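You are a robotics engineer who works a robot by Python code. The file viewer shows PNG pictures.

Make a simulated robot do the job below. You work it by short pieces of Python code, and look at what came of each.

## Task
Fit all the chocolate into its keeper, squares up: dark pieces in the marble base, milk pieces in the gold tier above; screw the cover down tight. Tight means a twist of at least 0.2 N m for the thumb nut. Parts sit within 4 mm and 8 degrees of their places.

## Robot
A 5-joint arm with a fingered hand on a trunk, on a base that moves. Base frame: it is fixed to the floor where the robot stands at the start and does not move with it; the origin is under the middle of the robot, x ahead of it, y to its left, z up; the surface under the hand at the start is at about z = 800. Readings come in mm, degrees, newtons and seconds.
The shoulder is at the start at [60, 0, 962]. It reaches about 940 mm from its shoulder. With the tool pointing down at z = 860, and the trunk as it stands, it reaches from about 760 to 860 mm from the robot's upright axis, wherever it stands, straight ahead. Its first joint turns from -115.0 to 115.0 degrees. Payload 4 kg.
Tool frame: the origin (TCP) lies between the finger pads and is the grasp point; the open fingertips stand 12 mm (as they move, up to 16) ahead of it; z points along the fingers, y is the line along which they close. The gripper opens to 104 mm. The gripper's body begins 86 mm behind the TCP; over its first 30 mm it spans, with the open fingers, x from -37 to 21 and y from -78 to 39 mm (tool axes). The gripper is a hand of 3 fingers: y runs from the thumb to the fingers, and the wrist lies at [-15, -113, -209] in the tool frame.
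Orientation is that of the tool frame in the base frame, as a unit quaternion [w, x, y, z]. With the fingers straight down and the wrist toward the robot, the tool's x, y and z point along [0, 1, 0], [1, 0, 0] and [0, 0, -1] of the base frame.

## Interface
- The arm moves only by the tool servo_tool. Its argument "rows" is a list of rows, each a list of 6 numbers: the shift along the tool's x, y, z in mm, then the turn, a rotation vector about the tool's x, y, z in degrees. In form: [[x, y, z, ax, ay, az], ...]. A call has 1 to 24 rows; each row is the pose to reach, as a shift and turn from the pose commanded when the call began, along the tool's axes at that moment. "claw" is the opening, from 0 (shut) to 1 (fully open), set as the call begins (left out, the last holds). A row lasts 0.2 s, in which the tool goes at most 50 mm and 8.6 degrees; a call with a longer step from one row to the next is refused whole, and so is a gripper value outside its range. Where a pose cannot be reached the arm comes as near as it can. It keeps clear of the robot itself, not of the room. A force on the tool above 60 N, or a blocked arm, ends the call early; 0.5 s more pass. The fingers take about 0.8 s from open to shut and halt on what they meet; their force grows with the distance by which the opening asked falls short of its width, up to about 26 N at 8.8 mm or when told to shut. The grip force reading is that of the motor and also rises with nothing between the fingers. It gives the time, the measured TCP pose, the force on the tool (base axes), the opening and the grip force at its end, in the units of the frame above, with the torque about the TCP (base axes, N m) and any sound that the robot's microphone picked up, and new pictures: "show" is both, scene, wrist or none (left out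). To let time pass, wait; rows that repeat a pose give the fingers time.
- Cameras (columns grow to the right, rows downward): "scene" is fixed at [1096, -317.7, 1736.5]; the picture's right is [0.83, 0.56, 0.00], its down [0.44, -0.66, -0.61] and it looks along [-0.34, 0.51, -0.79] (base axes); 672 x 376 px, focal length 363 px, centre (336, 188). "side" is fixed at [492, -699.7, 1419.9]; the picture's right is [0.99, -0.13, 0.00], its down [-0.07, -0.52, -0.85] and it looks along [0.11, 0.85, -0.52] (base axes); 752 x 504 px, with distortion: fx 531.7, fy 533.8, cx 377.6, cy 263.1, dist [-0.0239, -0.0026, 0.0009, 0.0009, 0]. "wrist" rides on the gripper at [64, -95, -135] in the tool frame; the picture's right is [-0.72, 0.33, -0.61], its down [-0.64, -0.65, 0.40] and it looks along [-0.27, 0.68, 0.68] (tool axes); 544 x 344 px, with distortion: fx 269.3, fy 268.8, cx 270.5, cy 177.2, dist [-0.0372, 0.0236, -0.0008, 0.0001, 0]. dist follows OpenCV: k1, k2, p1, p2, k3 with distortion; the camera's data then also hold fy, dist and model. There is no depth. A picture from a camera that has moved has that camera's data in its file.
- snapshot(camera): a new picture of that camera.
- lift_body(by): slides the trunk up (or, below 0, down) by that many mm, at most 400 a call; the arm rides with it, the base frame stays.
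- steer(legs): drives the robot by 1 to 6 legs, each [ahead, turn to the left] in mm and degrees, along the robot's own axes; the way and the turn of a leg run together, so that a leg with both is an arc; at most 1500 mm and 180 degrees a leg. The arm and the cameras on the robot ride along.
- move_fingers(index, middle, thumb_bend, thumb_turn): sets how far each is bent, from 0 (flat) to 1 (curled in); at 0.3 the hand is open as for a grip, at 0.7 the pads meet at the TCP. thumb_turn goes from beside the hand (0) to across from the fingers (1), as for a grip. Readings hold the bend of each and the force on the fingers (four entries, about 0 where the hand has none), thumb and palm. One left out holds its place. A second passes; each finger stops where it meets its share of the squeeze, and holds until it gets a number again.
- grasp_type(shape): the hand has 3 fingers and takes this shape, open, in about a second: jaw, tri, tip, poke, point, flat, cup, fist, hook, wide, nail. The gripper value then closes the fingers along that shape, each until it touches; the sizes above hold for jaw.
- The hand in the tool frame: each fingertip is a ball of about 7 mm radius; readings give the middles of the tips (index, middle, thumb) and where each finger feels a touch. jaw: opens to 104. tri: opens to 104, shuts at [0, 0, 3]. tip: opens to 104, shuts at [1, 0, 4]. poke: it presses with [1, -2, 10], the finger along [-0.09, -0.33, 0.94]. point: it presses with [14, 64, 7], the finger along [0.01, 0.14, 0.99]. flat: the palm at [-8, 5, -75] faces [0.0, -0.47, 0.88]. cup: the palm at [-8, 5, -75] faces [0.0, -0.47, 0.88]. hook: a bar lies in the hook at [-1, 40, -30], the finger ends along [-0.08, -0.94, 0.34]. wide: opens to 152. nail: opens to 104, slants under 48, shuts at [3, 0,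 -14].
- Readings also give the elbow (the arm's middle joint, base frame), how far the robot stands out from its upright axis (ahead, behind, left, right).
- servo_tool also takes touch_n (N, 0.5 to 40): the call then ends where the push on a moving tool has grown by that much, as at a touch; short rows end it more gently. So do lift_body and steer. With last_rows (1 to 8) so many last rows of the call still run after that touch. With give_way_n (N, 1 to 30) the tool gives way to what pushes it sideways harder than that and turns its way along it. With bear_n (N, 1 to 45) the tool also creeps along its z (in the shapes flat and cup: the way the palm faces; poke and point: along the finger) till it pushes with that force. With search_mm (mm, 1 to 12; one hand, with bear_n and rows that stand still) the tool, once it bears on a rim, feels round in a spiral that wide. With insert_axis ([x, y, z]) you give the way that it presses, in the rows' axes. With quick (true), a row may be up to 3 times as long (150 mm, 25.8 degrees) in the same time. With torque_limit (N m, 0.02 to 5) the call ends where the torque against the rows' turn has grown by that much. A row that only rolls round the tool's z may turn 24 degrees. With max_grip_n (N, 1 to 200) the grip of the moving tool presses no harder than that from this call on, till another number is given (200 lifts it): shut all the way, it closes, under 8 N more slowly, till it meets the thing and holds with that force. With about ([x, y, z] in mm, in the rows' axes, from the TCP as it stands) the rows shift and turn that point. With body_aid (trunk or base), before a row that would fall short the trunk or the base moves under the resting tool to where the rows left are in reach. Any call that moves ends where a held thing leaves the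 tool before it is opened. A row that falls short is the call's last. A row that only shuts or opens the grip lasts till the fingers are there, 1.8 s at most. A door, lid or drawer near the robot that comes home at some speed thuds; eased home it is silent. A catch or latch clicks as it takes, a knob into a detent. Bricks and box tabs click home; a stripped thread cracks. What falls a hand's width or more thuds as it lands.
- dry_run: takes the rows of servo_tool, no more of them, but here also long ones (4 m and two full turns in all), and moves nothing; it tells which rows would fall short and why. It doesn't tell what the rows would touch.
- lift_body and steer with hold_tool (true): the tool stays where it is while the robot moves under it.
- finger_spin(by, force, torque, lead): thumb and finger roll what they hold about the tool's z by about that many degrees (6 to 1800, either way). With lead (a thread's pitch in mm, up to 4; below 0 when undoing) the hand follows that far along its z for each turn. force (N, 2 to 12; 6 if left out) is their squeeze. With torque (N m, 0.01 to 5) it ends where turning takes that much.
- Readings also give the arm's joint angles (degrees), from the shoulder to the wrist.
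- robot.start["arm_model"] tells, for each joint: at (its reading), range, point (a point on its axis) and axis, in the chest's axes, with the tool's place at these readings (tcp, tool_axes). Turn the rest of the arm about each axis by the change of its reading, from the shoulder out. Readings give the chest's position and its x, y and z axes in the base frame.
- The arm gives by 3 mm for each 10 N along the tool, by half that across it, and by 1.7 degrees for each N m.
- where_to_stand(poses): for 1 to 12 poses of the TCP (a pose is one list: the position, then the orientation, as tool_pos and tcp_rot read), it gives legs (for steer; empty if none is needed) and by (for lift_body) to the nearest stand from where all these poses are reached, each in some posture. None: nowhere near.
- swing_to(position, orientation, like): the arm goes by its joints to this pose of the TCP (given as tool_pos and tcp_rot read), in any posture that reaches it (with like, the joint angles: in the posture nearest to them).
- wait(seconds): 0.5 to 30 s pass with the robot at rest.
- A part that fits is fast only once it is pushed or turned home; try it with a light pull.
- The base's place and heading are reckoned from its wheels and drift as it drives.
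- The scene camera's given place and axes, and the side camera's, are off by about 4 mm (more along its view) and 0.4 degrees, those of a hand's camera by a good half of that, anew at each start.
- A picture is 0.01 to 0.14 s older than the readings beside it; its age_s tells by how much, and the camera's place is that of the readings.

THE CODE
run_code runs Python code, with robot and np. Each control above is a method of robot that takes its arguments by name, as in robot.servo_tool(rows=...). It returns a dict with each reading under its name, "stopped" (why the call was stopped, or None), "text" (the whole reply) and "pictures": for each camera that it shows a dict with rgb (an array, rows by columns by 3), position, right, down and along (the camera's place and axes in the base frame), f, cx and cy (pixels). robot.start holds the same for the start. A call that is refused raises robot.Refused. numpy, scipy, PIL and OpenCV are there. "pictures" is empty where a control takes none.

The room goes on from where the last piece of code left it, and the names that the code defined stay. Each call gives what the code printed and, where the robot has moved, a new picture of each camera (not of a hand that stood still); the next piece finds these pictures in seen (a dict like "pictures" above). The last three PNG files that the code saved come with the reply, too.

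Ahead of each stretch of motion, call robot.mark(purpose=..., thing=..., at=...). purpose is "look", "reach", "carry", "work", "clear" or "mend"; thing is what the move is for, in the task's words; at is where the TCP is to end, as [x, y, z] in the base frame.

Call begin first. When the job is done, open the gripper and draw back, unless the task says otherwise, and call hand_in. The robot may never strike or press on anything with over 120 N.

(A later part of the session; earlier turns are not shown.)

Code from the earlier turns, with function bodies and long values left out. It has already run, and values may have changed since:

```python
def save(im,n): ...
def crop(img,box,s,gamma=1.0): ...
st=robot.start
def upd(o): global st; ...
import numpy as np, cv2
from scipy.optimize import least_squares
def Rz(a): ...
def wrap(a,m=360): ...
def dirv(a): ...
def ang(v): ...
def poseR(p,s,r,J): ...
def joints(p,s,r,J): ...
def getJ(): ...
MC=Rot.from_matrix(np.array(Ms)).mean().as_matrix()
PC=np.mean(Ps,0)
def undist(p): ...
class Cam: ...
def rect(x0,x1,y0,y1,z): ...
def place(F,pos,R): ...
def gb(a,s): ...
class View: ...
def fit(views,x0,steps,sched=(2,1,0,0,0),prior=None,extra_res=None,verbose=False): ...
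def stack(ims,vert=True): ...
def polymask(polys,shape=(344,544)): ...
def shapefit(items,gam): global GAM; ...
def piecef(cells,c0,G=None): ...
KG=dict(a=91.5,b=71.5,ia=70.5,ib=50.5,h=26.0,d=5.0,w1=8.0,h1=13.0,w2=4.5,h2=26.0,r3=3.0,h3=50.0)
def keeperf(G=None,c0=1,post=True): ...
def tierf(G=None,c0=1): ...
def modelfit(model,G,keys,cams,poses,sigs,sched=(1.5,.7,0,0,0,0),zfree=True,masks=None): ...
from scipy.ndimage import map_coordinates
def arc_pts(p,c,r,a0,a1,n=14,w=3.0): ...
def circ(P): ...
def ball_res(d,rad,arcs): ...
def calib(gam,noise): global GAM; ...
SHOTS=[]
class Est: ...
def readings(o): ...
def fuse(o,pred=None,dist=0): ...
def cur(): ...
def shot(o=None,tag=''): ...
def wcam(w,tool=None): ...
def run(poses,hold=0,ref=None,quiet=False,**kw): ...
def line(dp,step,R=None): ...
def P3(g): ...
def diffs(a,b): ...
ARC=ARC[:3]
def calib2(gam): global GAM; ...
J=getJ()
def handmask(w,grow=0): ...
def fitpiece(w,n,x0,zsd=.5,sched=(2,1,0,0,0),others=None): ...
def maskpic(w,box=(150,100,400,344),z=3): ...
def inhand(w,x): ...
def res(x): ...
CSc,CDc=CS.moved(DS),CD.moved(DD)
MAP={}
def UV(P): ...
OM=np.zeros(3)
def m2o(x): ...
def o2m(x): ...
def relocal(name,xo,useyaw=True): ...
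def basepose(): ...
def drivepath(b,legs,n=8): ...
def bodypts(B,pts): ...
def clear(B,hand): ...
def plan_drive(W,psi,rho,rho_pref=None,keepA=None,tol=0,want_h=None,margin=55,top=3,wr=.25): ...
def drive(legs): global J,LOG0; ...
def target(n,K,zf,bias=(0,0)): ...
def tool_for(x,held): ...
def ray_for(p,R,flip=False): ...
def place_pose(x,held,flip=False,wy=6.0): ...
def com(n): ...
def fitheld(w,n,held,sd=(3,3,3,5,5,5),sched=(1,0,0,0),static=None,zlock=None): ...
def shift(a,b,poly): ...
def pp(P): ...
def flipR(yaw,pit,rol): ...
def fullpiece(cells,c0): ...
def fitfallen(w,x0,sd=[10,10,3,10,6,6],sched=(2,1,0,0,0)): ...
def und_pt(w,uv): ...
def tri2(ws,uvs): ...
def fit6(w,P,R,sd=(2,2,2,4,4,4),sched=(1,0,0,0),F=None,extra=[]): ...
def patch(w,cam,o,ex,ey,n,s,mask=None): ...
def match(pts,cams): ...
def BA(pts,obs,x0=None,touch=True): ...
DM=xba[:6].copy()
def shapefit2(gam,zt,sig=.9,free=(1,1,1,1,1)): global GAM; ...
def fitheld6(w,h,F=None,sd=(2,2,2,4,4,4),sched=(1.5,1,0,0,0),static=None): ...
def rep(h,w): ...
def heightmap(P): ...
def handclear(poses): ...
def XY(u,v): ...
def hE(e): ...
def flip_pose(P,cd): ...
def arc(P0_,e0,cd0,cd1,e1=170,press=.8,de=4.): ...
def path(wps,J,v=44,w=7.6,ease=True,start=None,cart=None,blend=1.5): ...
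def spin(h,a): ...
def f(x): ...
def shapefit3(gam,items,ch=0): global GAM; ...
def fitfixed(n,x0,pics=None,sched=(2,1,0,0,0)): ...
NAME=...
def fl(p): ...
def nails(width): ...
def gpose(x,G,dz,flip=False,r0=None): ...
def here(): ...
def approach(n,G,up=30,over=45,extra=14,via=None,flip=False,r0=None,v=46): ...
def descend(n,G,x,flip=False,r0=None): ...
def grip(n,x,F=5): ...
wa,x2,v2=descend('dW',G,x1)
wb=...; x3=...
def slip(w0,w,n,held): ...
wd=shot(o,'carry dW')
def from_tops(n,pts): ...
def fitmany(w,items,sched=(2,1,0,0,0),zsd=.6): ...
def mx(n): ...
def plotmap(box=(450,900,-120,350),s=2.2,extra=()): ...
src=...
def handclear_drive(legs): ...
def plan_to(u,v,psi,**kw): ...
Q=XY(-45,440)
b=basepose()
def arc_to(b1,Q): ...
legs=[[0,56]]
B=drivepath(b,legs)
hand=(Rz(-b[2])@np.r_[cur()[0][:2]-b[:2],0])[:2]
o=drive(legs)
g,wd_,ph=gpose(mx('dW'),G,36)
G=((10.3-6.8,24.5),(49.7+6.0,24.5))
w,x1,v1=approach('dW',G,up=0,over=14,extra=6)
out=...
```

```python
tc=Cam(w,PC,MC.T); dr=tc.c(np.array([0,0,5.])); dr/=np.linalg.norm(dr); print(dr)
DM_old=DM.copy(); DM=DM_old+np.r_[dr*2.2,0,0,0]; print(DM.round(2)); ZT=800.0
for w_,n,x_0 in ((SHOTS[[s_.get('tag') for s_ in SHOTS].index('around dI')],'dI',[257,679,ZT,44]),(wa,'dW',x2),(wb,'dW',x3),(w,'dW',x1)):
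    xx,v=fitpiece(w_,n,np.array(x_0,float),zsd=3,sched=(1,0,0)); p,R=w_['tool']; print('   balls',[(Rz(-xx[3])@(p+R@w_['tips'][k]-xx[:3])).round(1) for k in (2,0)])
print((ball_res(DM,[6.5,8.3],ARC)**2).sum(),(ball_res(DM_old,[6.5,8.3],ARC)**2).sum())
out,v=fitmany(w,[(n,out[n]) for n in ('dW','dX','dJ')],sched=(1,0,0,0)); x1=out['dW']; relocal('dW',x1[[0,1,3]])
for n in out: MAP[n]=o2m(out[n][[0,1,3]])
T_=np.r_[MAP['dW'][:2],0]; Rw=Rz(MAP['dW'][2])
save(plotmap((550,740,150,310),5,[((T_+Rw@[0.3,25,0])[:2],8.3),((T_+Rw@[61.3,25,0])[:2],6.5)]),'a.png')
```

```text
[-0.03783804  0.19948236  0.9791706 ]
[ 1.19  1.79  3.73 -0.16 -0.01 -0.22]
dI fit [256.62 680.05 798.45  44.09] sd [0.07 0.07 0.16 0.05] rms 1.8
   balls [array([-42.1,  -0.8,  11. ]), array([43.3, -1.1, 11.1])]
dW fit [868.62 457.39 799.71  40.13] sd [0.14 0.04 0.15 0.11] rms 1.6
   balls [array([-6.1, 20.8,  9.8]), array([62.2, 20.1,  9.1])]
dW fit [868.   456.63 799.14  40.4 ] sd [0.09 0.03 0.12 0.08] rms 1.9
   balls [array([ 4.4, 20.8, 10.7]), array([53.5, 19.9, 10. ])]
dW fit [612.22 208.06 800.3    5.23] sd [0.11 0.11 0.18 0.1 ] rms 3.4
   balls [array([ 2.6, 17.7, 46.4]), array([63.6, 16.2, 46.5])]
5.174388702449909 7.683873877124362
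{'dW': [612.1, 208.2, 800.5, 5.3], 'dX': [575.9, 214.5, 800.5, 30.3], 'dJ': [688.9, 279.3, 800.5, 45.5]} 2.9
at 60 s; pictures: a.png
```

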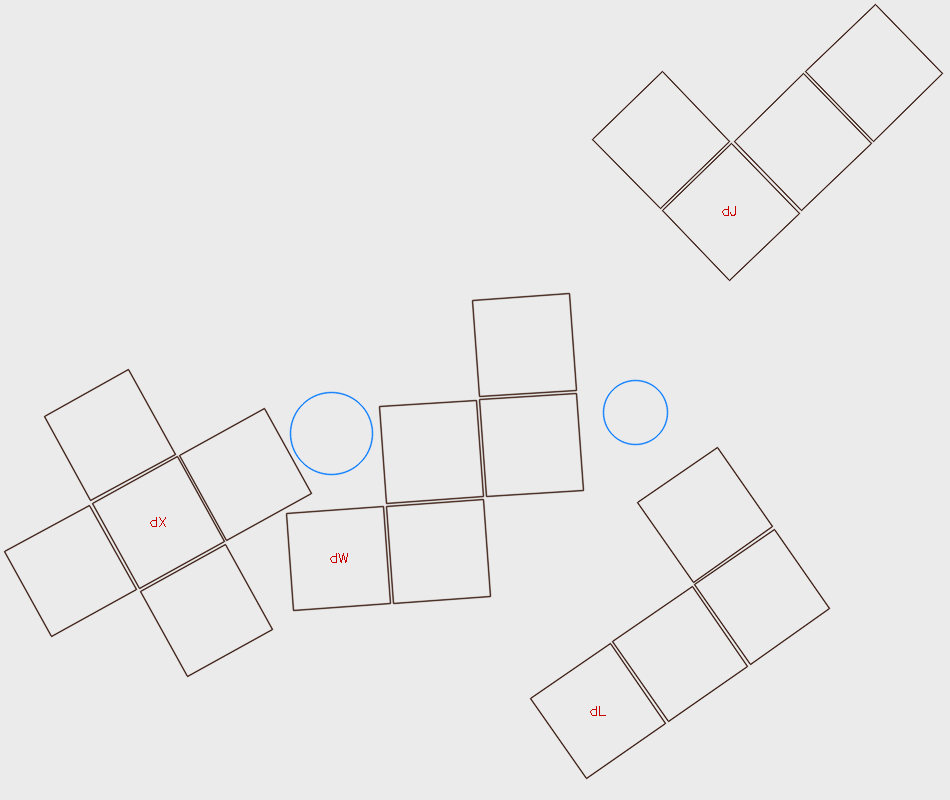

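```python
DM=DM_old+np.r_[dr*1.9,0,0,0]
x1,v1=fitpiece(w,'dW',x1,sched=(0,0))
G=((5.1,25.0),(57.3,25.0))
robot.mark(purpose='reach',thing=NAME['dW'],at=[641,236,813])
wa,x2,v2=descend('dW',G,x1)
if np.linalg.norm(x2[:2]-x1[:2])<3 and v2.rms<5.5:
    wb,x3,v3,HELD=grip('dW',x2,F=2)
    save(stack([v2.pic(3),v3.pic(3)]),'a.png')
```

```text
dW fit [612.1  208.15 800.4    5.23] sd [0.1  0.11 0.17 0.1 ] rms 3.4
STOP: stopped in row 9: the force on the tool changed by as much as was asked; the commanded pose now lies on the row's line, as far along as the tool got
t=62.7 at [641.3 236.1 813.4] rd-cmd [array([-0. , -0.3,  2.7]), array([ 0.4, -1. ,  3.6])] [ 0.08 -0.05  0.01] F [0.1, -0.3, 1.0] w 44.9 grip 0.1
['touch: [-, -, [3.5, -34.1, 11.6]]', "stopped in row 9: the force on the tool changed by as much as was asked; the commanded pose now lies on the row's line, as far along as the tool got"]
dW fit [611.99 208.24 800.13   5.15] sd [0.14 0.14 0.18 0.16] rms 3.2
balls on piece [array([ 0.7, 24.2,  9.8]), array([61.7, 24. , 10.1])] want ((5.1, 25.0), (57.3, 25.0))
t=63.6 at [641.3 236.1 813.5] rd-cmd [array([-0.2,  0.4, -0.2]), array([ 0.1, -0.4,  0.7])] [ 0. -0. -0.] F [-1.1, 0.2, 1.0] w 34.0 grip 1.9
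['mean force: [-0.1, 0.1, 1.24]', 'touch: [[1.1, 18.8, 5.8], -, [1.1, -21.2, 6.0]]']
dW fit [612.86 208.32 800.16   4.5 ] sd [0.12 0.12 0.12 0.16] rms 3.1
balls on piece [array([ 3.3, 24.2, 10.3]), array([54.5, 24.5, 10.1])] [1.4, 0.1, 0.0, 0.0, 1.6, 0.0]
at 64 s; pictures: scene, wrist, side, a.png
```

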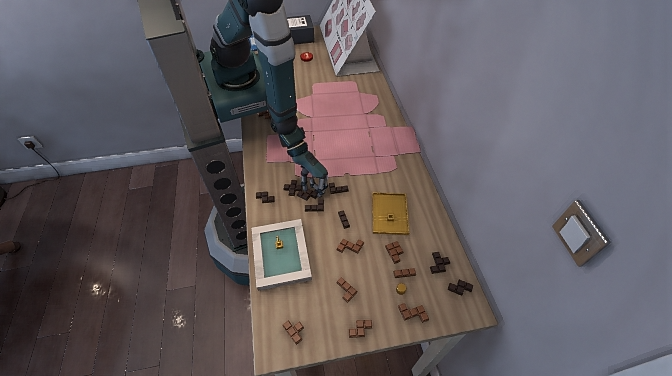

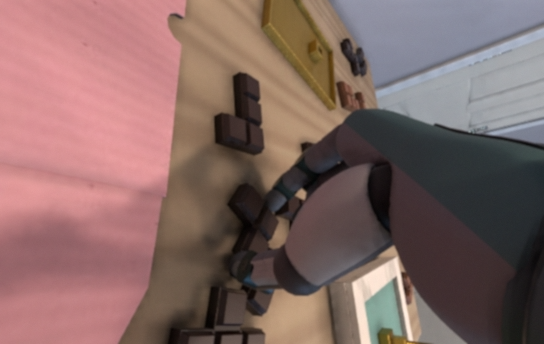

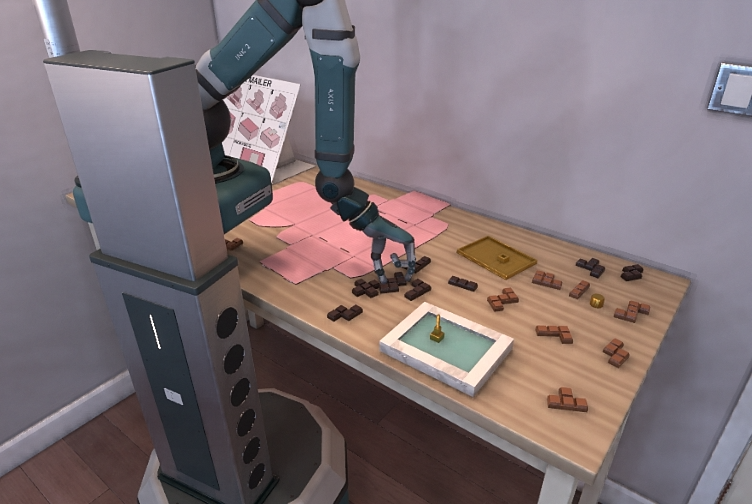

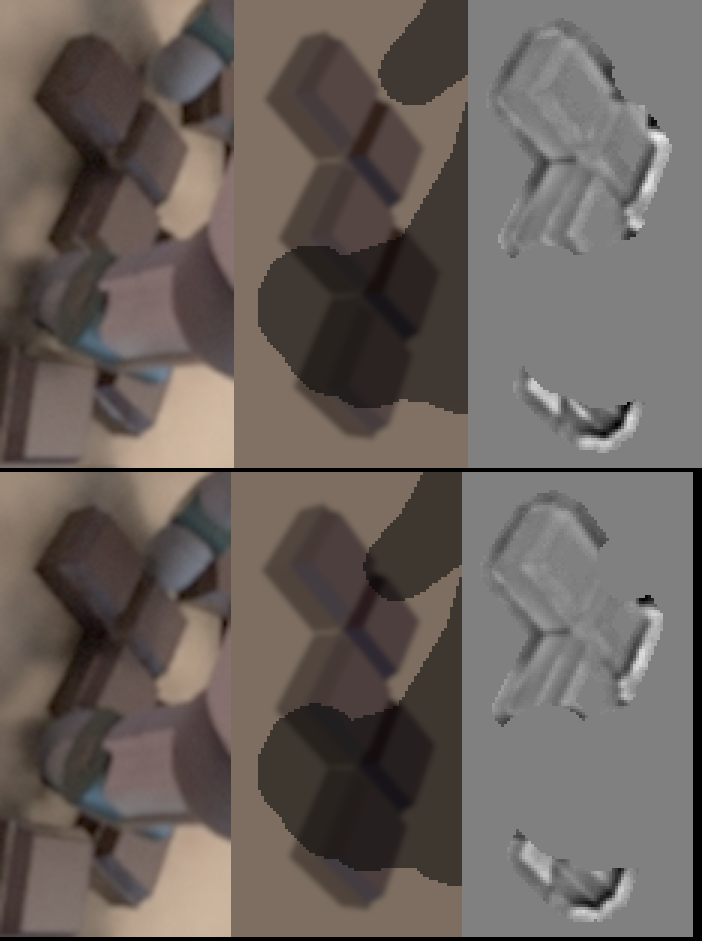

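```python
def nails(width): return ([0.4,width/2+6.0,11.7],[0.2,-width/2-6.8,12.2])
Gm=((3.3,24.2),(54.5,24.5)); mid=x3[:3]+Rz(x3[3])@[28.9,24.3,0]
yaw=-17.0; xn=np.r_[mid+[15,13,0]-Rz(yaw)@[28.9,24.3,0],yaw]
g,wd_,ph=gpose(xn,Gm,0.0); print(g,ph)
robot.mark(purpose='work',thing=NAME['dW'],at=fl(g[0]))
o=run(path([g],J,v=6,w=5)); wt=shot(o,'turned dW'); xt_,vt=fitpiece(wt,'dW',xn,sched=(2,1,0,0),zsd=2)
def balls(w,x):
    p,R=w['tool']; return [(Rz(-x[3])@(p+R@w['tips'][k]-x[:3])).round(1) for k in (2,0)]
print(balls(wt,xt_),o['finger forces'])
o=run(line([0,0,-6.4],0.8),touch_n=8); wp=shot(o,'pressed dW'); xp,vp=fitpiece(wp,'dW',xt_,sched=(1,0,0),zsd=2); print(balls(wp,xp),o['finger forces'],o['fingertips'])
save(stack([crop(w_['rgb'],(190,160,320,330),4,.6) for w_ in (wt,wp)],False),'a.png')
```

```text
(array([655.18308569, 247.39167031, 812.13212761]), np.float64(143.53928223763646), np.float64(0.6388617256510368)) 0.37479005214217914
t=65.5 at [654.8 247.2 812.2] rd-cmd [array([ 0.2,  1. , -0.3]), array([-2.1, -2.1,  0.8])] [-0.02 -0.12  0.01] F [-0.4, -1.0, 2.5] w 36.6 grip 2.3
['touch: [[0.3, 21.1, 7.9], -, [-0.2, -21.6, 3.9]]']
dW fit [618.06 233.79 799.57 -17.47] sd [0.11 0.16 0.27 0.16] rms 2.4
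[array([ 3.7, 23.4,  9.9]), array([54.9, 23.9,  8.8])] [4.6, 0.1, 0.0, 0.1, 3.0, 0.0]
STOP: stopped in row 5: the force on the tool changed by as much as was asked; the commanded pose now lies on the row's line, as far along as the tool got
t=67.1 at [655.  246.7 813. ] rd-cmd [array([ 0.7, -0.3,  6.4]), array([-0.3, -0.7,  8. ])] [-0.05 -0.56 -0.04] F [0.2, 0.6, 2.0] w 36.5 grip 2.0
['touch: [[0.5, 19.8, 4.6], -, [0.1, -21.7, 4.5]]', "stopped in row 5: the force on the tool changed by as much as was asked; the commanded pose now lies on the row's line, as far along as the tool got"]
dW fit [618.13 233.82 800.46 -17.98] sd [0.11 0.16 0.27 0.15] rms 2.3
[array([ 3.8, 23. ,  9.5]), array([55. , 23.9,  8.9])] [3.0, 0.1, 0.1, 0.0, 2.8, 0.0] [[-0.2, 23.9, 3.7], [-9.2, -3.6, -50.2], [-0.1, -27.3, 3.0]]
at 67 s; pictures: scene, wrist, side, a.png
```

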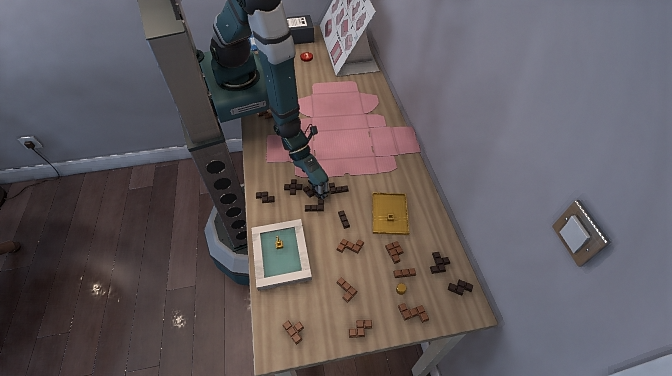

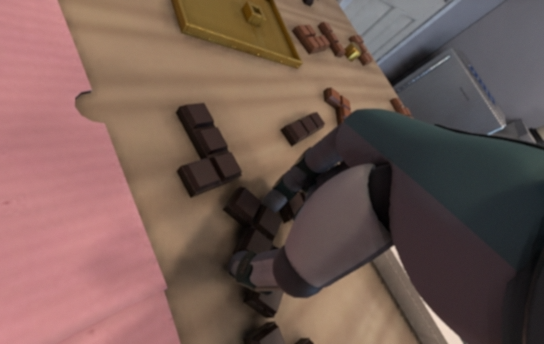

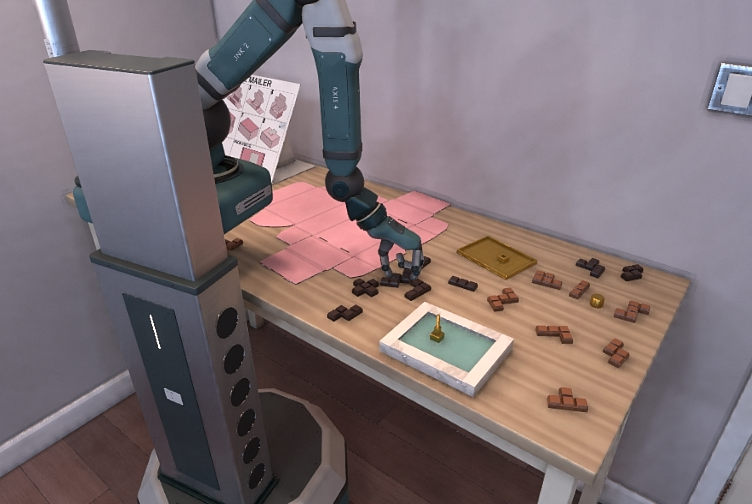

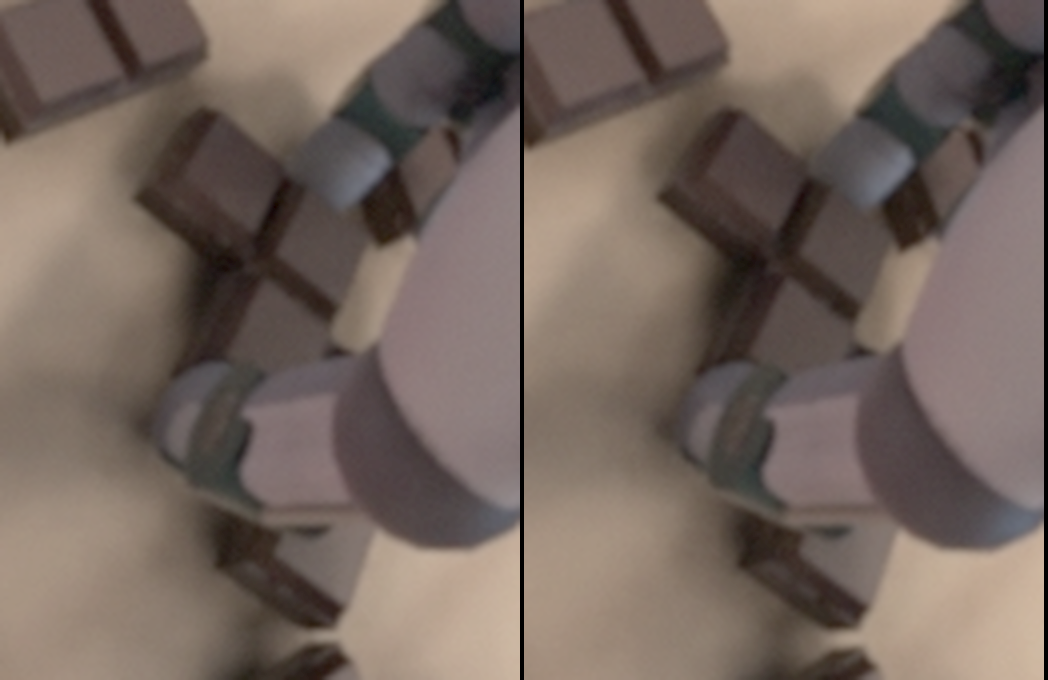

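```python
HELD=inhand(wp,xp)+(com('dW'),)
slip(wt,wp,'dW',HELD)
robot.mark(purpose='mend',thing=NAME['dW'],at=fl(cur()[0]+[0,0,8]))
o=run(line([0,0,8],3)); wl=shot(o,'lift dW'); slip(wp,wl,'dW',HELD); print(o['finger forces'],o['fingertips'])
o=upd(robot.wait(seconds=3)); wl2=shot(None,'wait dW'); slip(wl,wl2,'dW',HELD); print(o['width'],o['finger forces'],o['fingertips'],o.get('touch'),o['force'])
```

```text
shift px [-0.17 -0.08] as mm down 0.12 px per mm [-0.94  0.37]
t=68.7 at [655.  247.1 820.6] rd-cmd [array([ 0.5,  1.9, -1.3]), array([-0.5, -0.1, -0.4])] [0.19 0.34 0.01] F [0.0, -0.3, -0.4] w 34.9 grip 1.9
['touch: [[0.7, 18.2, 4.4], -, [-0.8, -20.1, 5.7]]']
shift px [-1.22  2.02] as mm down 1.85 px per mm [-0.94  0.37]
[1.8, 0.0, 0.0, 0.1, 1.9, 0.0] [[-0.2, 23.9, 3.7], [-9.2, -3.6, -50.2], [-0.6, -26.1, 3.1]]
shift px [-0.59 -0.29] as mm down 0.44 px per mm [-0.94  0.37]
33.0 [2.3, 0.0, 0.0, 0.1, 2.1, 0.0] [[-0.2, 23.9, 3.7], [-9.2, -3.6, -50.2], [-0.1, -26.0, 3.6]] [[0.6, 17.8, 5.2], None, [-0.1, -20.6, 4.7]] [0.7, 0.4, 0.0]
at 72 s; pictures: scene, wrist, side
```

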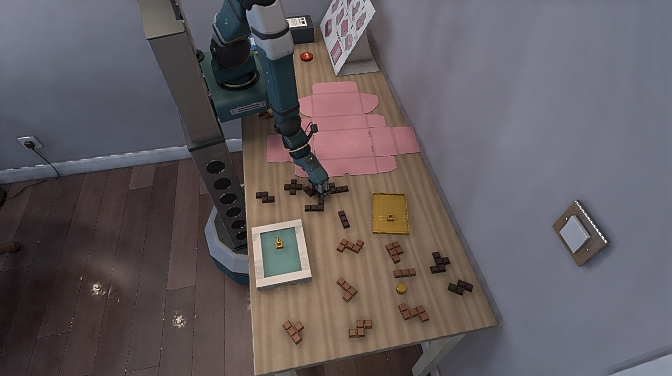

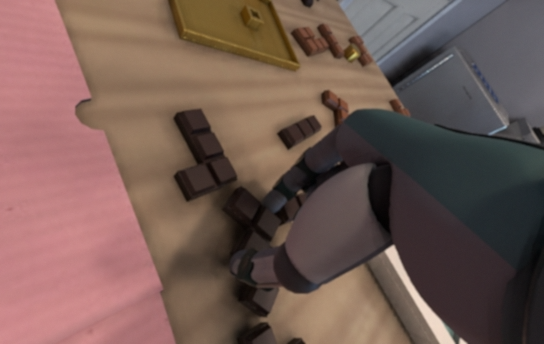

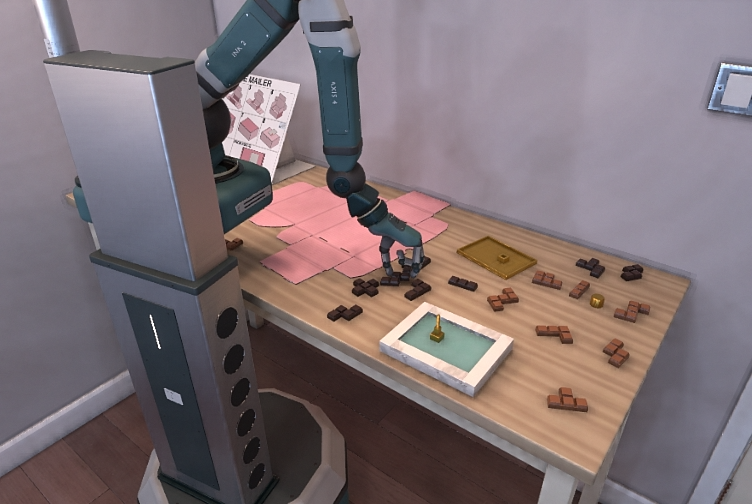

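```python
for w_ in (wp,wl,wl2):
    h_,v=fitheld(w_,'dW',HELD,sd=(2,.15,2,1.5,3,1))
IDX=[(272,193),(283,186),(289,197),(277,205)]; THB=[(232,258),(250,254),(250,280),(236,280)]
def shift(a,b,poly):
    A=np.log(np.clip(undist(a).mean(2),0,255)+5);B=np.log(np.clip(undist(b).mean(2),0,255)+5); A-=gb(A,4); B-=gb(B,4); m=~polymask([poly]); ys,xs=np.nonzero(m)
    def f(q): return map_coordinates(B,[ys+q[1],xs+q[0]],order=3)*q[2]+q[3]-A[ys,xs]
    return least_squares(f,[0.01,0.01,1,0]).x[:2].round(2)
cam=Cam(wp,PC,MC.T).moved(DM)
def cellpoly(i,j,r=12): return np.round(cam.uv(rect(i*20-r,i*20+r,j*20-r,j*20+r,9)@HELD[1].T+HELD[0])).astype(int)
for nm,poly in (('cell22',cellpoly(2,2)),('cell21',cellpoly(1.8,1,9)),('cell11',cellpoly(1.2,1.4,8)),('cell00',[(240,292),(262,290),(278,296),(272,318),(255,315)]),('index',[(268,188),(285,176),(296,188),(280,200)]),('thumb',THB)):
    print(nm,shift(wp,wl,poly),shift(wl,wl2,poly))
for c in ((40,40),(40,20),(20,20),(0,0)):
    X=HELD[0]+HELD[1]@[c[0],c[1],10]; print(c,'down',(cam.uv(X-HELD[1][:,2])-cam.uv(X)).round(2),'along',(cam.uv(X+HELD[1][:,0])-cam.uv(X)).round(2))
save(stack([crop(w_['rgb'],(210,170,310,325),6,.55) for w_ in (wp,wl,wl2)],False),'a.png')
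```

```text
held dW [-0.02  0.05 -0.24  1.23  0.71  0.28] sd [0.15 0.1  0.24 0.5  0.56 0.33] rms 2.2
held dW [ 0.53  0.06 -2.94  3.92 -4.02  0.99] sd [0.17 0.11 0.27 0.57 0.61 0.35] rms 3.1
held dW [ 0.8   0.09 -3.35  2.92 -4.57  0.42] sd [0.16 0.11 0.26 0.59 0.6  0.35] rms 3.1
cell22 [-0.35  0.87] [-0.43 -0.17]
cell21 [-1.33  1.69] [-0.43 -0.12]
cell11 [-1.34  1.43] [-0.54 -0.24]
cell00 [-0.04 -2.56] [-0.9  -0.44]
index [-0.03  0.06] [ 0.02 -0.04]
thumb [ 1.36 -0.53] [-0.55 -1.2 ]
(40, 40) down [-0.84  0.52] along [ 0.62 -1.08]
(40, 20) down [-0.9   0.43] along [ 0.52 -1.12]
(20, 20) down [-0.93  0.37] along [ 0.6  -1.31]
(0, 0) down [-1.03  0.19] along [ 0.58 -1.59]
at 72 s; pictures: a.png
```

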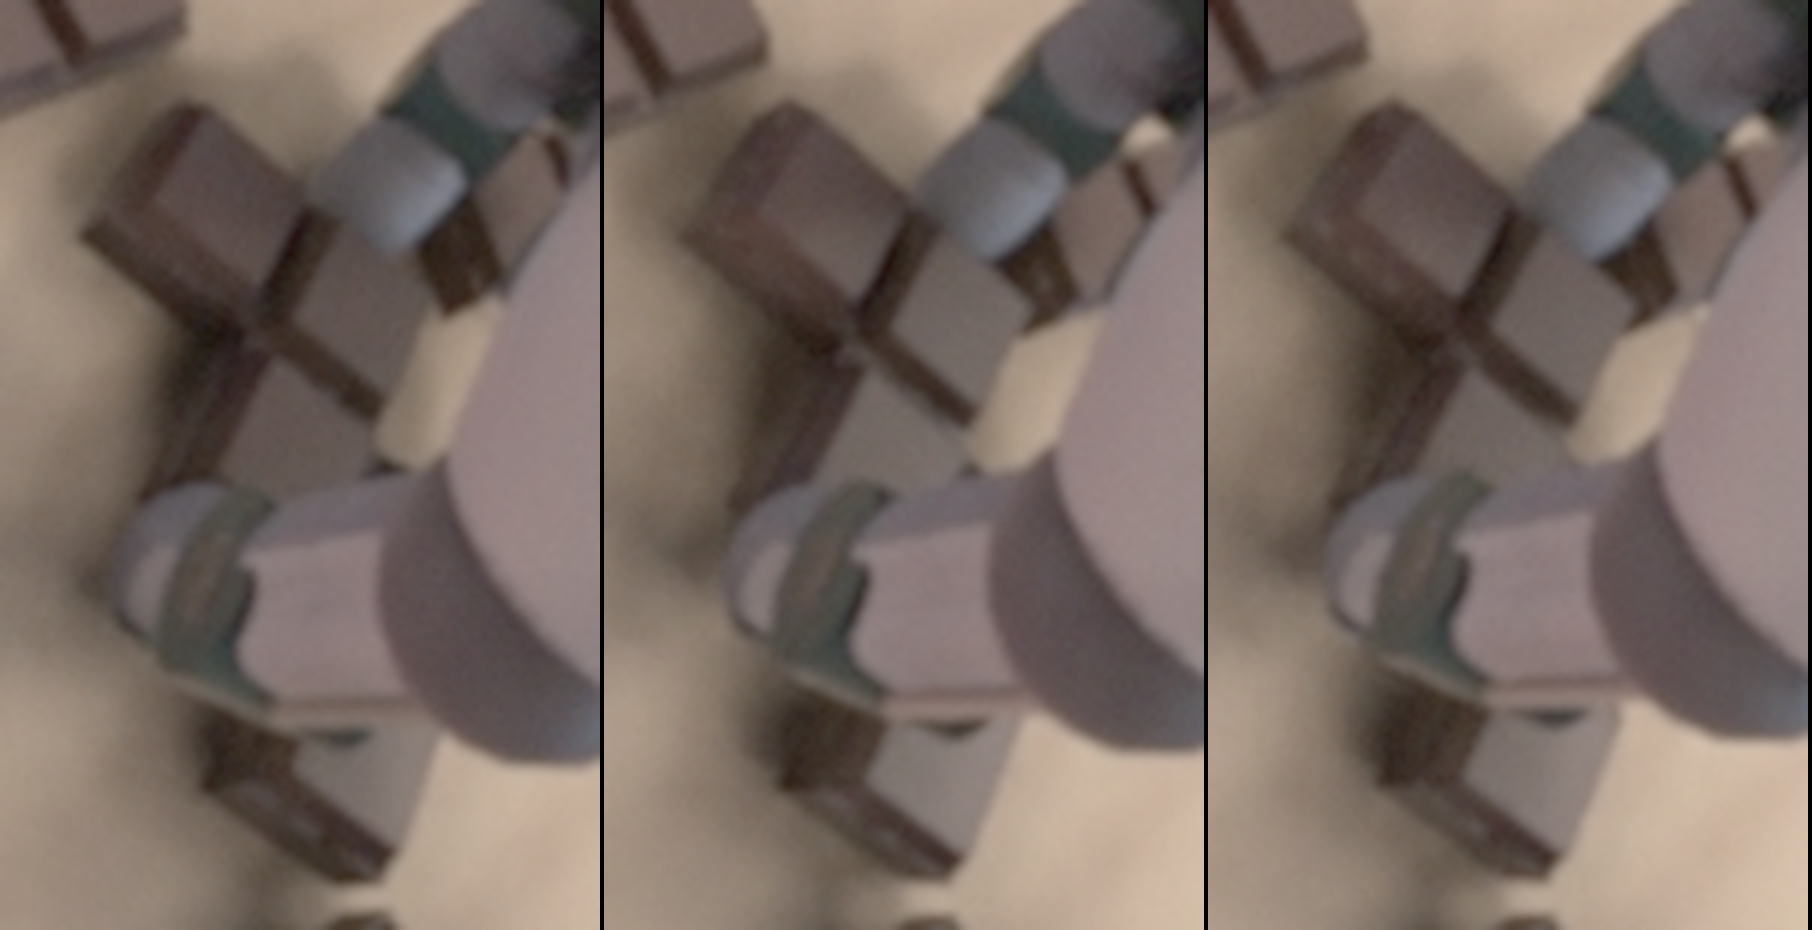

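```python
src=r'''
def fitkeeper(w,x0,placed=None,sched=(2,1,0,0),zsd=.7,extra=None,mask=None,ss=3):
    cam=wcam(w); F=keeperf()+(placed or [])
    fn=lambda x:(cam,place(F,x[:3],Rz(x[3])))
    v=View(fn,x0,handmask(w) if mask is None else mask,sig=.9,ss=ss,near=3,static=extra,margin=12); x,sd=fit([v],x0,[.3,.3,.3,.25],sched=sched,prior=(x0,[20,20,zsd,10]))
    print('keeper',x.round(2),'sd',sd.round(2),'rms %.1f'%v.rms); return x,v
'''
open('vis.py','a').write(src); exec(src)
KG.update(a=93.5,b=73.5,ia=70.5,ib=50.5,h=21,d=5.5,w1=9.3,h1=10.5,w2=4.6,h2=25,r3=3.0,h3=51)
Ko=m2o(MAP['K']); xk,vk=fitkeeper(w,np.array([Ko[0],Ko[1],821,Ko[2]]),sched=(4,2,1,0,0)); print(Ko)
G=((3.5,19.6),(55.7,19.6)); xn=xp.copy(); xn[2]=ZT
g,wd_,ph=gpose(xn,G,1.0); print(g,ph)
robot.mark(purpose='mend',thing=NAME['dW'],at=fl(g[0]))
p,s,r=here()
o=run([P3((p-[0,0,4.5],s,r))]); o=run([cur(),cur()]+path([g],J,v=4,ease=False),claw=(39.4+4)/104); wa=shot(o,'regrip dW')
x2,v2=fitpiece(wa,'dW',xn,sched=(2,1,0,0)); print(balls(wa,x2))
save(stack([vk.pic(2,1),v2.pic(3)]),'a.png')
```

```text
keeper [700.61   7.07 825.83 -42.23] sd [0.15 0.22 0.1  0.15] rms 6.1
[700.13238517  14.4787819  -42.76962429]
(array([652.71484026, 242.82714369, 812.99290888]), np.float64(143.52489324464156), np.float64(1.2776700116078459)) 0.7497373840653189
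t=72.2 at [655.1 246.9 816. ] rd-cmd [array([ 1. ,  0.2, -0.7]), array([-0.4, -1.7,  0.4])] [0.08 0.08 0.02] F [-0.6, 0.0, 1.1] w 32.8 grip 2.1
['touch: [[-0.6, 17.0, 5.8], -, [0.1, -19.1, 7.0]]']
t=74.1 at [652.7 243.  812.9] rd-cmd [array([ 0.1,  2.4, -0.8]), array([-0.1, -0.9, -0. ])] [ 0.02 -0.01  0.07] F [0.2, -0.6, 0.6] w 42.7 grip 0.1
['touch: [[2.2, 31.0, 11.6], -, -]']
dW fit [619.03 233.18 799.79 -17.62] sd [0.1  0.13 0.21 0.13] rms 1.9
[array([-1. , 19.6, 10.7]), array([57.4, 18.8,  9.2])]
at 74 s; pictures: scene, wrist, side, a.png
```

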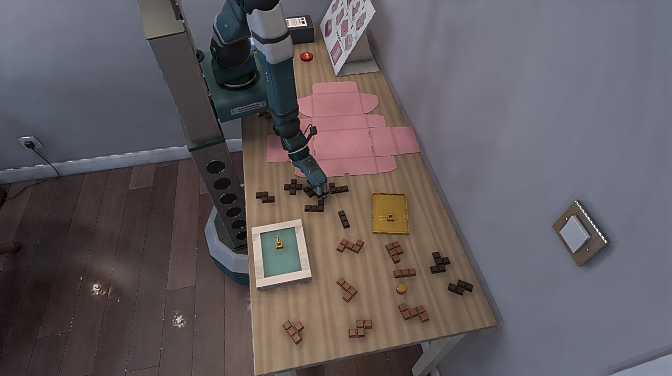

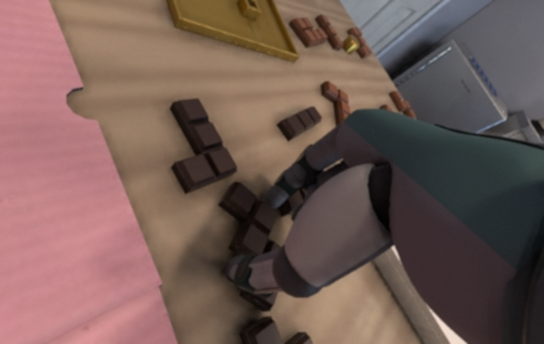

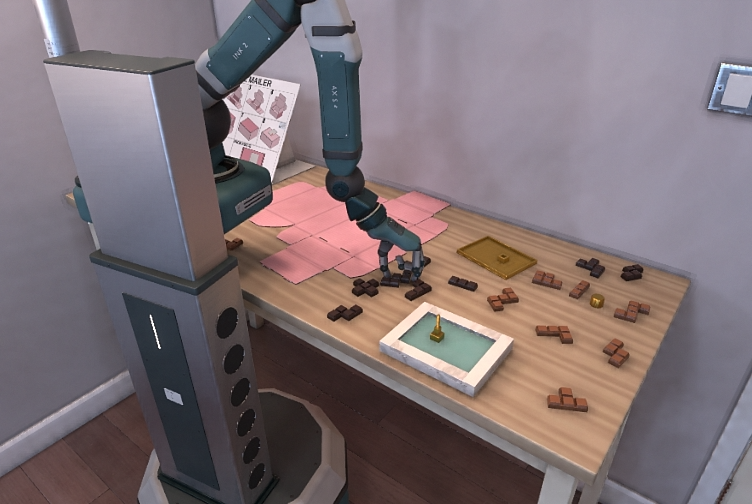

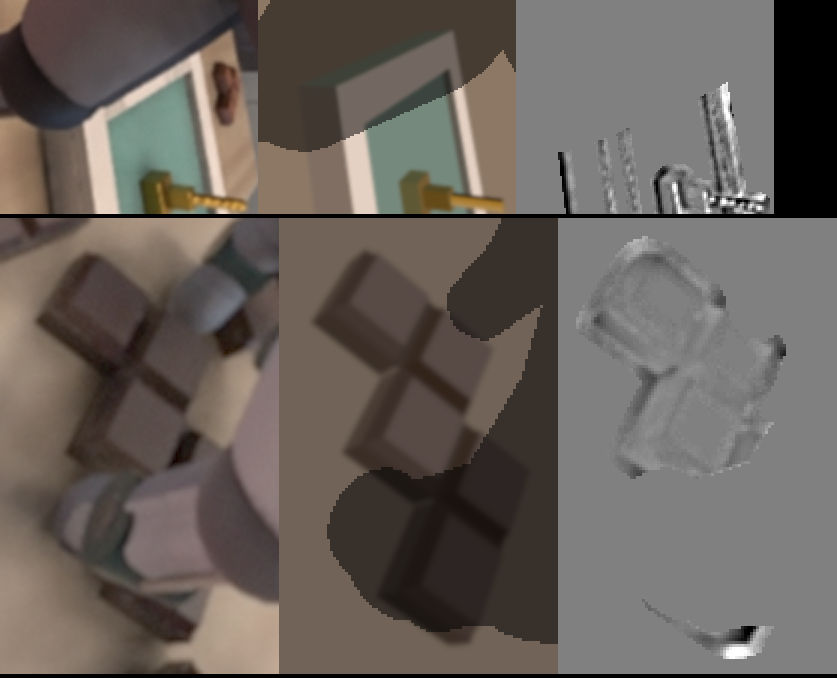

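```python
keys=['a','b','ia','ib','h','d','w1','h1','w2','h2','r3','h3']
def keeperfit(wviews,fixed=True,sched=(2,1,0,0,0,0),free=keys):
    nk=len(keys); x0=[KG[k] for k in keys]+[824.5,701,0,-44.1]; steps=[.3 if k in free else 0 for k in keys]+[.3,.3,.3,.2]; pr=[3]*nk+[5,5,5,3]; views=[]; fns=[]
    G_=lambda x:dict(zip(keys,x[:nk]))
    if fixed:
        for cam,sg in ((CSc,.5),(CDc,.6)):
            fns.append((lambda x,cam=cam:(cam,place(keeperf(G_(x)),[x[nk+1],x[nk+2],x[nk]],Rz(x[nk+3]))),None,sg,list(range(nk+4)),.5))
    for w_,p0 in wviews:
        j=len(x0); x0+=[p0[0],p0[1],0,p0[3]]; steps+=[.3,.3,.3,.2]; pr+=[9,9,.5,3]
        fns.append((lambda x,w_=w_,j=j:(wcam(w_),place(keeperf(G_(x)),[x[j],x[j+1],x[nk]+x[j+2]],Rz(x[j+3]))),handmask(w_),.9,list(range(nk+1))+[j,j+1,j+2,j+3],1))
    views=[View(f,x0,mk,sig=sg,ss=4 if mk is None else 3,near=3,hp=2.5 if mk is None else 3.5,deps=dp,wt=wt_) for f,mk,sg,dp,wt_ in fns]
    x,sd=fit(views,x0,steps,sched=sched,prior=(x0,pr))
    print({k:(round(a,2),round(b,2)) for k,a,b in zip(keys,x.tolist(),sd.tolist())},x[nk:].reshape(-1,4).round(2),[round(float(v.rms),1) for v in views]); return x,views
KG.update(h=24)
x_,views=keeperfit([])
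x_,views=keeperfit([(w,xk),(wd,np.array([699.5,1.5,825,-44.1]))])
save(stack([views[2].pic(3,1),views[3].pic(3,1),views[1].pic(3,1)]),'a.png')
```

```text
{'a': (93.11, 0.11), 'b': (73.13, 0.12), 'ia': (70.29, 0.11), 'ib': (50.33, 0.12), 'h': (21.27, 0.51), 'd': (5.65, 0.5), 'w1': (9.3, 0.29), 'h1': (10.39, 0.84), 'w2': (4.65, 0.37), 'h2': (24.83, 1.0), 'r3': (2.86, 0.36), 'h3': (50.92, 1.0)} [[824.4  701.2   -0.19 -44.13]] [10.5, 9.9]
{'a': (93.28, 0.06), 'b': (73.14, 0.09), 'ia': (70.37, 0.05), 'ib': (50.49, 0.07), 'h': (26.75, 0.11), 'd': (6.94, 0.09), 'w1': (9.4, 0.11), 'h1': (10.74, 0.2), 'w2': (4.6, 0.08), 'h2': (25.66, 0.24), 'r3': (2.65, 0.06), 'h3': (50.64, 0.27)} [[824.94 701.07  -0.63 -44.14]
 [699.83   8.65   1.64 -42.38]
 [700.93   0.23   1.62 -44.02]] [10.7, 10.3, 4.6, 5.1]
at 74 s; pictures: a.png
```

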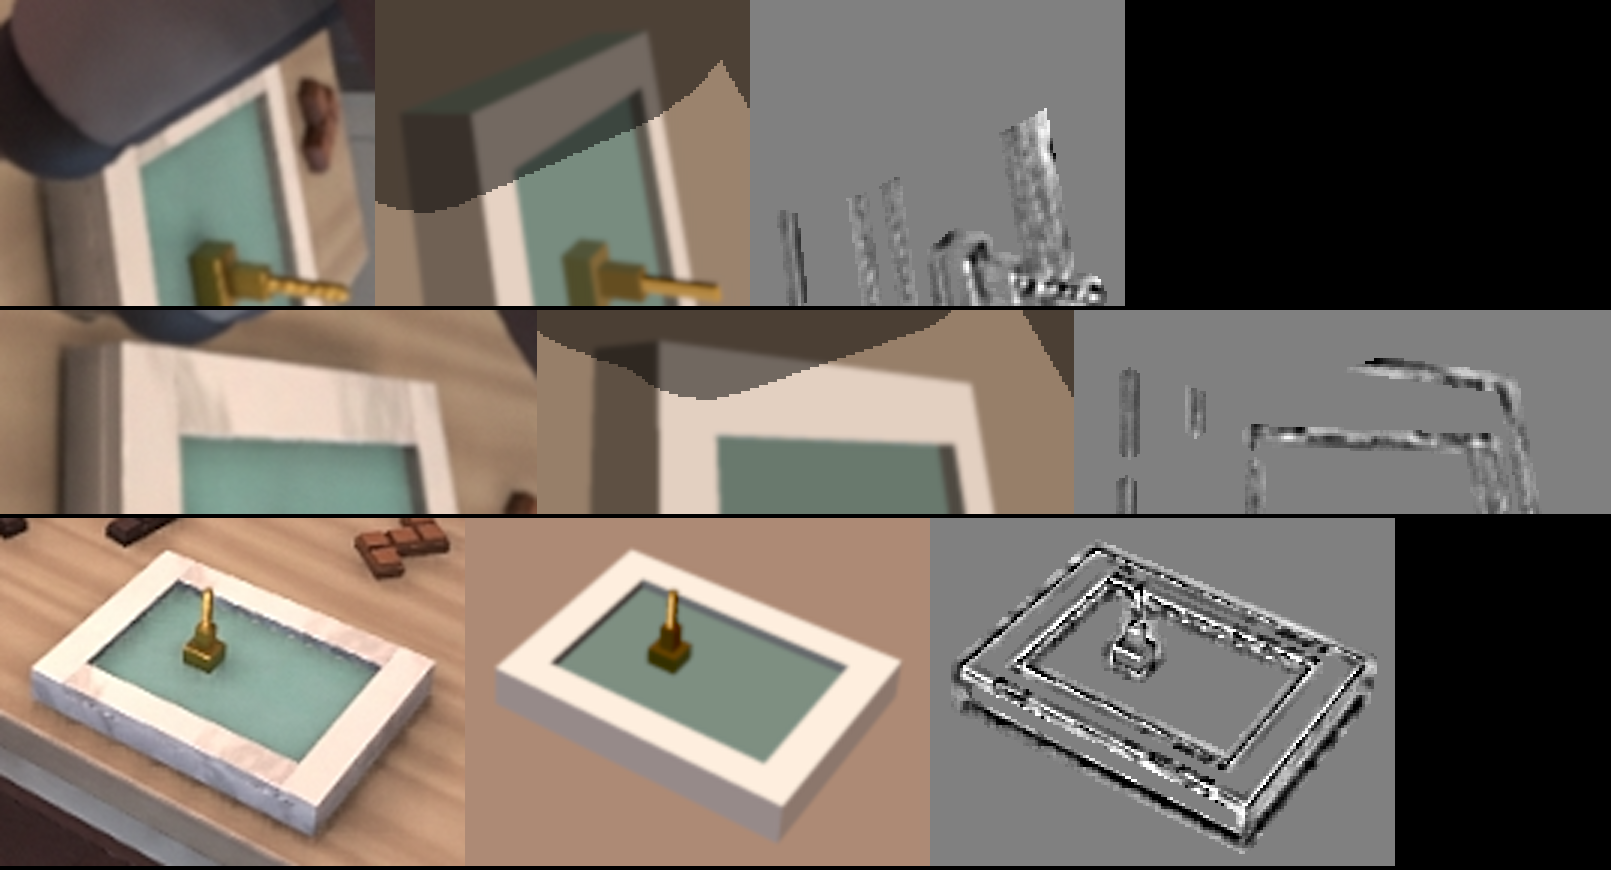

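```python
KG.update(dict(zip(keys,x_[:12].round(2)))); KG.update(ia=70.4,ib=50.4,d=6.9,h=26.5); ZK=826.5; KEEPTOP=26.5; MAP['K']=np.array([701.0,-0.4,-44.1])
KO=np.array([699.83,8.65,ZK,-42.5]); relocal('K',KO[[0,1,3]])
for n in ('dX','dJ'): MAP[n]=o2m(out[n][[0,1,3]])
src=r'''
def nails(width): return ([0.2,width/2+6.0,11.7],[0.0,-width/2-6.8,11.7])
def handcaps(tips):
    ti,tm,tt=np.asarray(tips,float)
    ring=np.array([0,np.interp(tt[1],[-60,-44,-25,-8],[-51,-47,-34,-19]),-13]); kn=np.array([0,np.interp(tt[1],[-60,-44,-25,-8],[-38,-43,-40,-33]),np.interp(tt[1],[-60,-44,-25,-8],[-43,-47,-47,-46])])
    ir=ti+np.array([0,np.interp(ti[1],[7,43,58],[8,7,4]),-14]); ik=np.array([2,np.interp(ti[1],[7,43,58],[33,58,63]),-26]); A=np.array
    return [(tt,8.5,ring,9),(ring+[6,0,0],7.5,ring+[-6,0,0],7.5),(ring,9,kn,11),(kn,12.5,A([0,-25.,-72]),19),(ti,6.8,ir,8.5),(ir,9,ik,11.5),(ik,12,A([4,45,-62.]),15),(A([-11,25.,-23]),11,A([-9,0.,-30]),9),(A([-11,25.,-23]),11,A([-14,42.,-62]),14),(A([-9,0.,-30]),9,tm,7),(A([-5,-10,-98.]),30,A([-5,30,-85.]),22)]
def postclear(poses,K,tips=None,top=None):
    """least gap between the fingers and the post"""
    caps=handcaps(st['fingertips'] if tips is None else tips); S=np.array([np.r_[a+(b-a)*t,ra+(rb-ra)*t] for a,ra,b,rb in caps for t in np.linspace(0,1,6)])
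    c=K[:3]+Rz(K[3])@[-20,0,0]; best=(99,)
    for k,(p,R) in enumerate(poses):
        P=(S[:,:3]@R.T+p-c)@Rz(K[3]); d=np.full(len(P),99.)
        for hw,z1 in ((9.5,KG['h1']-KG['d'] if top is None else top),(4.7,KG['h2']-KG['d']),(3,KG['h3']-KG['d'])):
            d=np.minimum(d,np.linalg.norm(np.c_[np.maximum(np.abs(P[:,:2])-hw,0),np.maximum(P[:,2]-z1,0)],axis=1))
        d-=S[:,3]
        if d.min()<best[0]: best=(round(float(d.min()),1),'pose',k,'part',int(d.argmin()//6))
    return best
def balls(w,x):
    p,R=w['tool']; return [(Rz(-x[3])@(p+R@w['tips'][k]-x[:3])).round(1) for k in (2,0)]
def level_at(P,held,c):
    """tool pose that puts point c of the level held piece at P, the turn following the arm"""
    p,s,r=here()
    def f(q):
        R,_=poseR(q[:3],q[3],q[4],J); n=R@held[1][:,2]; return np.r_[q[:3]+R@(held[0]+held[1]@c)-P,n[:2]*100]
    q=least_squares(f,np.r_[P,s,r]).x; R,_=poseR(q[:3],q[3],q[4],J)
    return (q[:3],q[3],q[4]),np.r_[q[:3]+R@held[0],ang(R@held[1][:,0])]
'''
open('kin.py','a').write(src); exec(src)
G=((2.7,19.4),(54.9,19.4)); g,wd_,ph=gpose(x2,G,-0.3); print(g,here())
o=run([P3((g[0]+[0,0,1],g[1],g[2])),P3(g)]); 
wb,x3,v3,HELD=grip('dW',x2,F=4.5)
cm=np.r_[(np.array(balls(wb,x3)).mean(0))[:2],0]; zb=np.array(balls(wb,x3))[:,2].mean(); print(cm,zb)
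Prim=KO[:3]+Rz(KO[3])@[-81.8,36,0]; g1,xr=level_at(Prim,HELD,cm); print(g1,xr)
p,s,r=here(); push=zb-5.3
ps=path([(p+[0,0,36],s,r),(g1[0]+[0,0,12],g1[1],g1[2]),(g1[0]+[0,0,2],g1[1],g1[2])],J,v=40,blend=.5)+[P3((g1[0]-[0,0,d],g1[1],g1[2])) for d in np.linspace(0,push,4)[1:]]
print(len(ps),postclear(ps,KO),handclear(ps),np.array([q[0] for q in ps]).round(1))
```

```text
(array([652.69581314, 242.6966052 , 811.22491123]), np.float64(142.97886677045818), np.float64(0.8629104406020398)) (array([652.71114383, 243.04487481, 812.87398257]), np.float64(143.52189266717744), 1.2334620395996152)
t=75.0 at [652.6 242.9 811.5] rd-cmd [array([-0.2,  2. ,  0.5]), array([-0.4, -0.2,  1.6])] [ 0.05 -0.04 -0.  ] F [0.5, 0.4, 6.4] w 43.6 grip 0.1
['touch: [[3.6, 30.8, 11.4], -, [3.7, -34.1, 12.3]]']
t=75.7 at [652.5 243.  811.8] rd-cmd [array([-0.2,  2. ,  0.7]), array([-0.9, -1.4,  2.1])] [ 0.02  0.02 -0.01] F [-1.1, 1.2, 6.8] w 32.5 grip 4.1
['mean force: [-0.53, 0.31, 6.26]', 'touch: [[1.4, 26.2, 10.7], -, [2.6, -28.3, 10.5]]']
dW fit [618.04 234.03 799.55 -17.29] sd [0.07 0.1  0.13 0.13] rms 2.1
balls on piece [array([ 3.3, 18.9,  8.2]), array([55.1, 18.4,  7.9])] [4.1, 0.1, 0.1, 0.0, 5.0, 0.1]
[29.2  18.65  0.  ] 8.05
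(array([664.76813081,  89.98712799, 838.75439846]), np.float64(142.98778558085195), np.float64(0.9842762067330131)) [629.22635973  91.94611075 826.5        -35.03244374]
10 (21.7, 'pose', 9, 'part', 8) (20.4, 'pose', 9, 'part', 9) [[652.5 243.  828.8]
 [654.2 221.6 848.2]
 [656.9 187.8 848.9]
 [659.6 154.  849.5]
 [662.3 120.2 850.2]
 [664.4  94.9 849.5]
 [664.8  90.  840.8]
 [664.8  90.  837.8]
 [664.8  90.  836.9]
 [664.8  90.  836. ]]
at 76 s; pictures: scene, wrist, side
```

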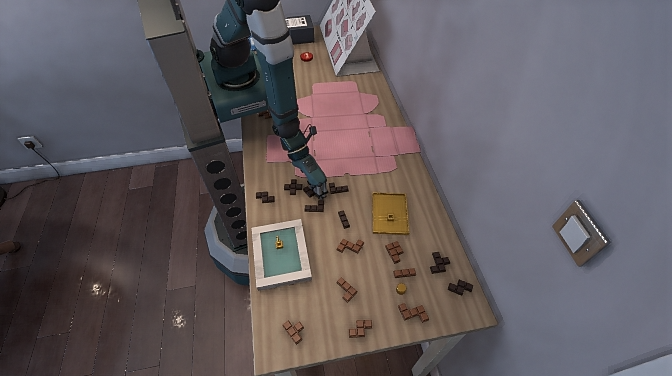

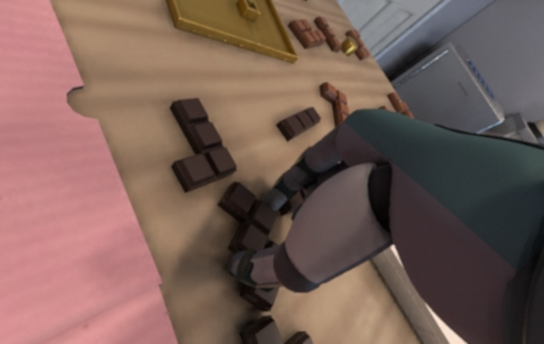

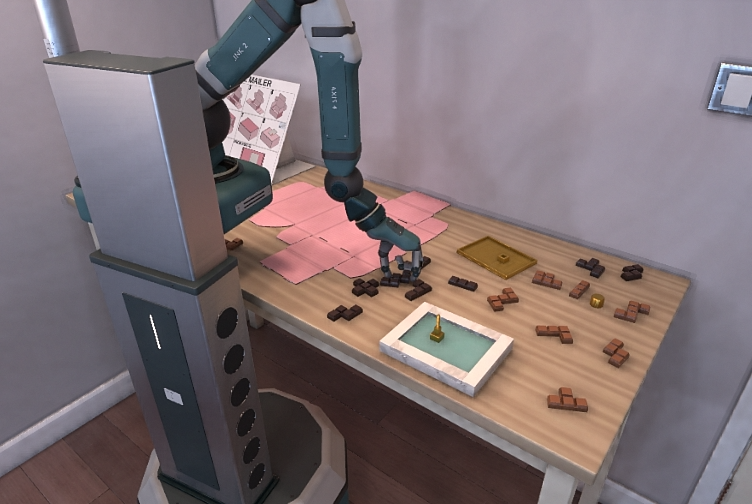

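```python
robot.mark(purpose='carry',thing=NAME['dW'],at=fl(ps[-1][0]))
p,s,r=here(); ps2=[P3((p+[0,0,2.0],s,r)),P3((p+[0,0,7],s,r)),P3((p+[0,-3,24],s,r))]+ps[1:]
o=run(ps2); wr=shot(o,'rim dW'); print(o['finger forces'],o['fingertips'])
xk,vk=fitkeeper(wr,KO,sched=(2,1,0,0))
xr1,vr=fitpiece(wr,'dW',np.r_[xr[:2],xk[2],xr[3]],zsd=.1); print(balls(wr,xr1))
save(stack([vk.pic(2,1),vr.pic(3)]),'a.png')
```

```text
t=78.3 at [664.6  89.9 837.2] rd-cmd [array([0.9, 0.7, 1.2]), array([-1.4, -1. ,  2.1])] [-0.13 -0.23  0.15] F [0.4, 1.0, 3.7] w 33.8 grip 4.5
['touch: [[0.8, 20.1, 4.1], -, [-0.6, -18.9, 3.0]]']
[4.7, 0.0, 0.0, 0.0, 5.2, 0.0] [[-0.2, 24.9, 4.3], [-8.3, -3.8, -55.5], [-0.5, -25.1, 2.1]]
keeper [699.53   9.04 825.48 -42.99] sd [0.04 0.06 0.07 0.03] rms 8.6
dW fit [630.14  90.72 825.42 -34.28] sd [0.05 0.11 0.09 0.13] rms 4.7
[array([ 3.9, 18.8,  9.5]), array([53.9, 18.1,  7.6])]
at 78 s; pictures: scene, wrist, side, a.png
```

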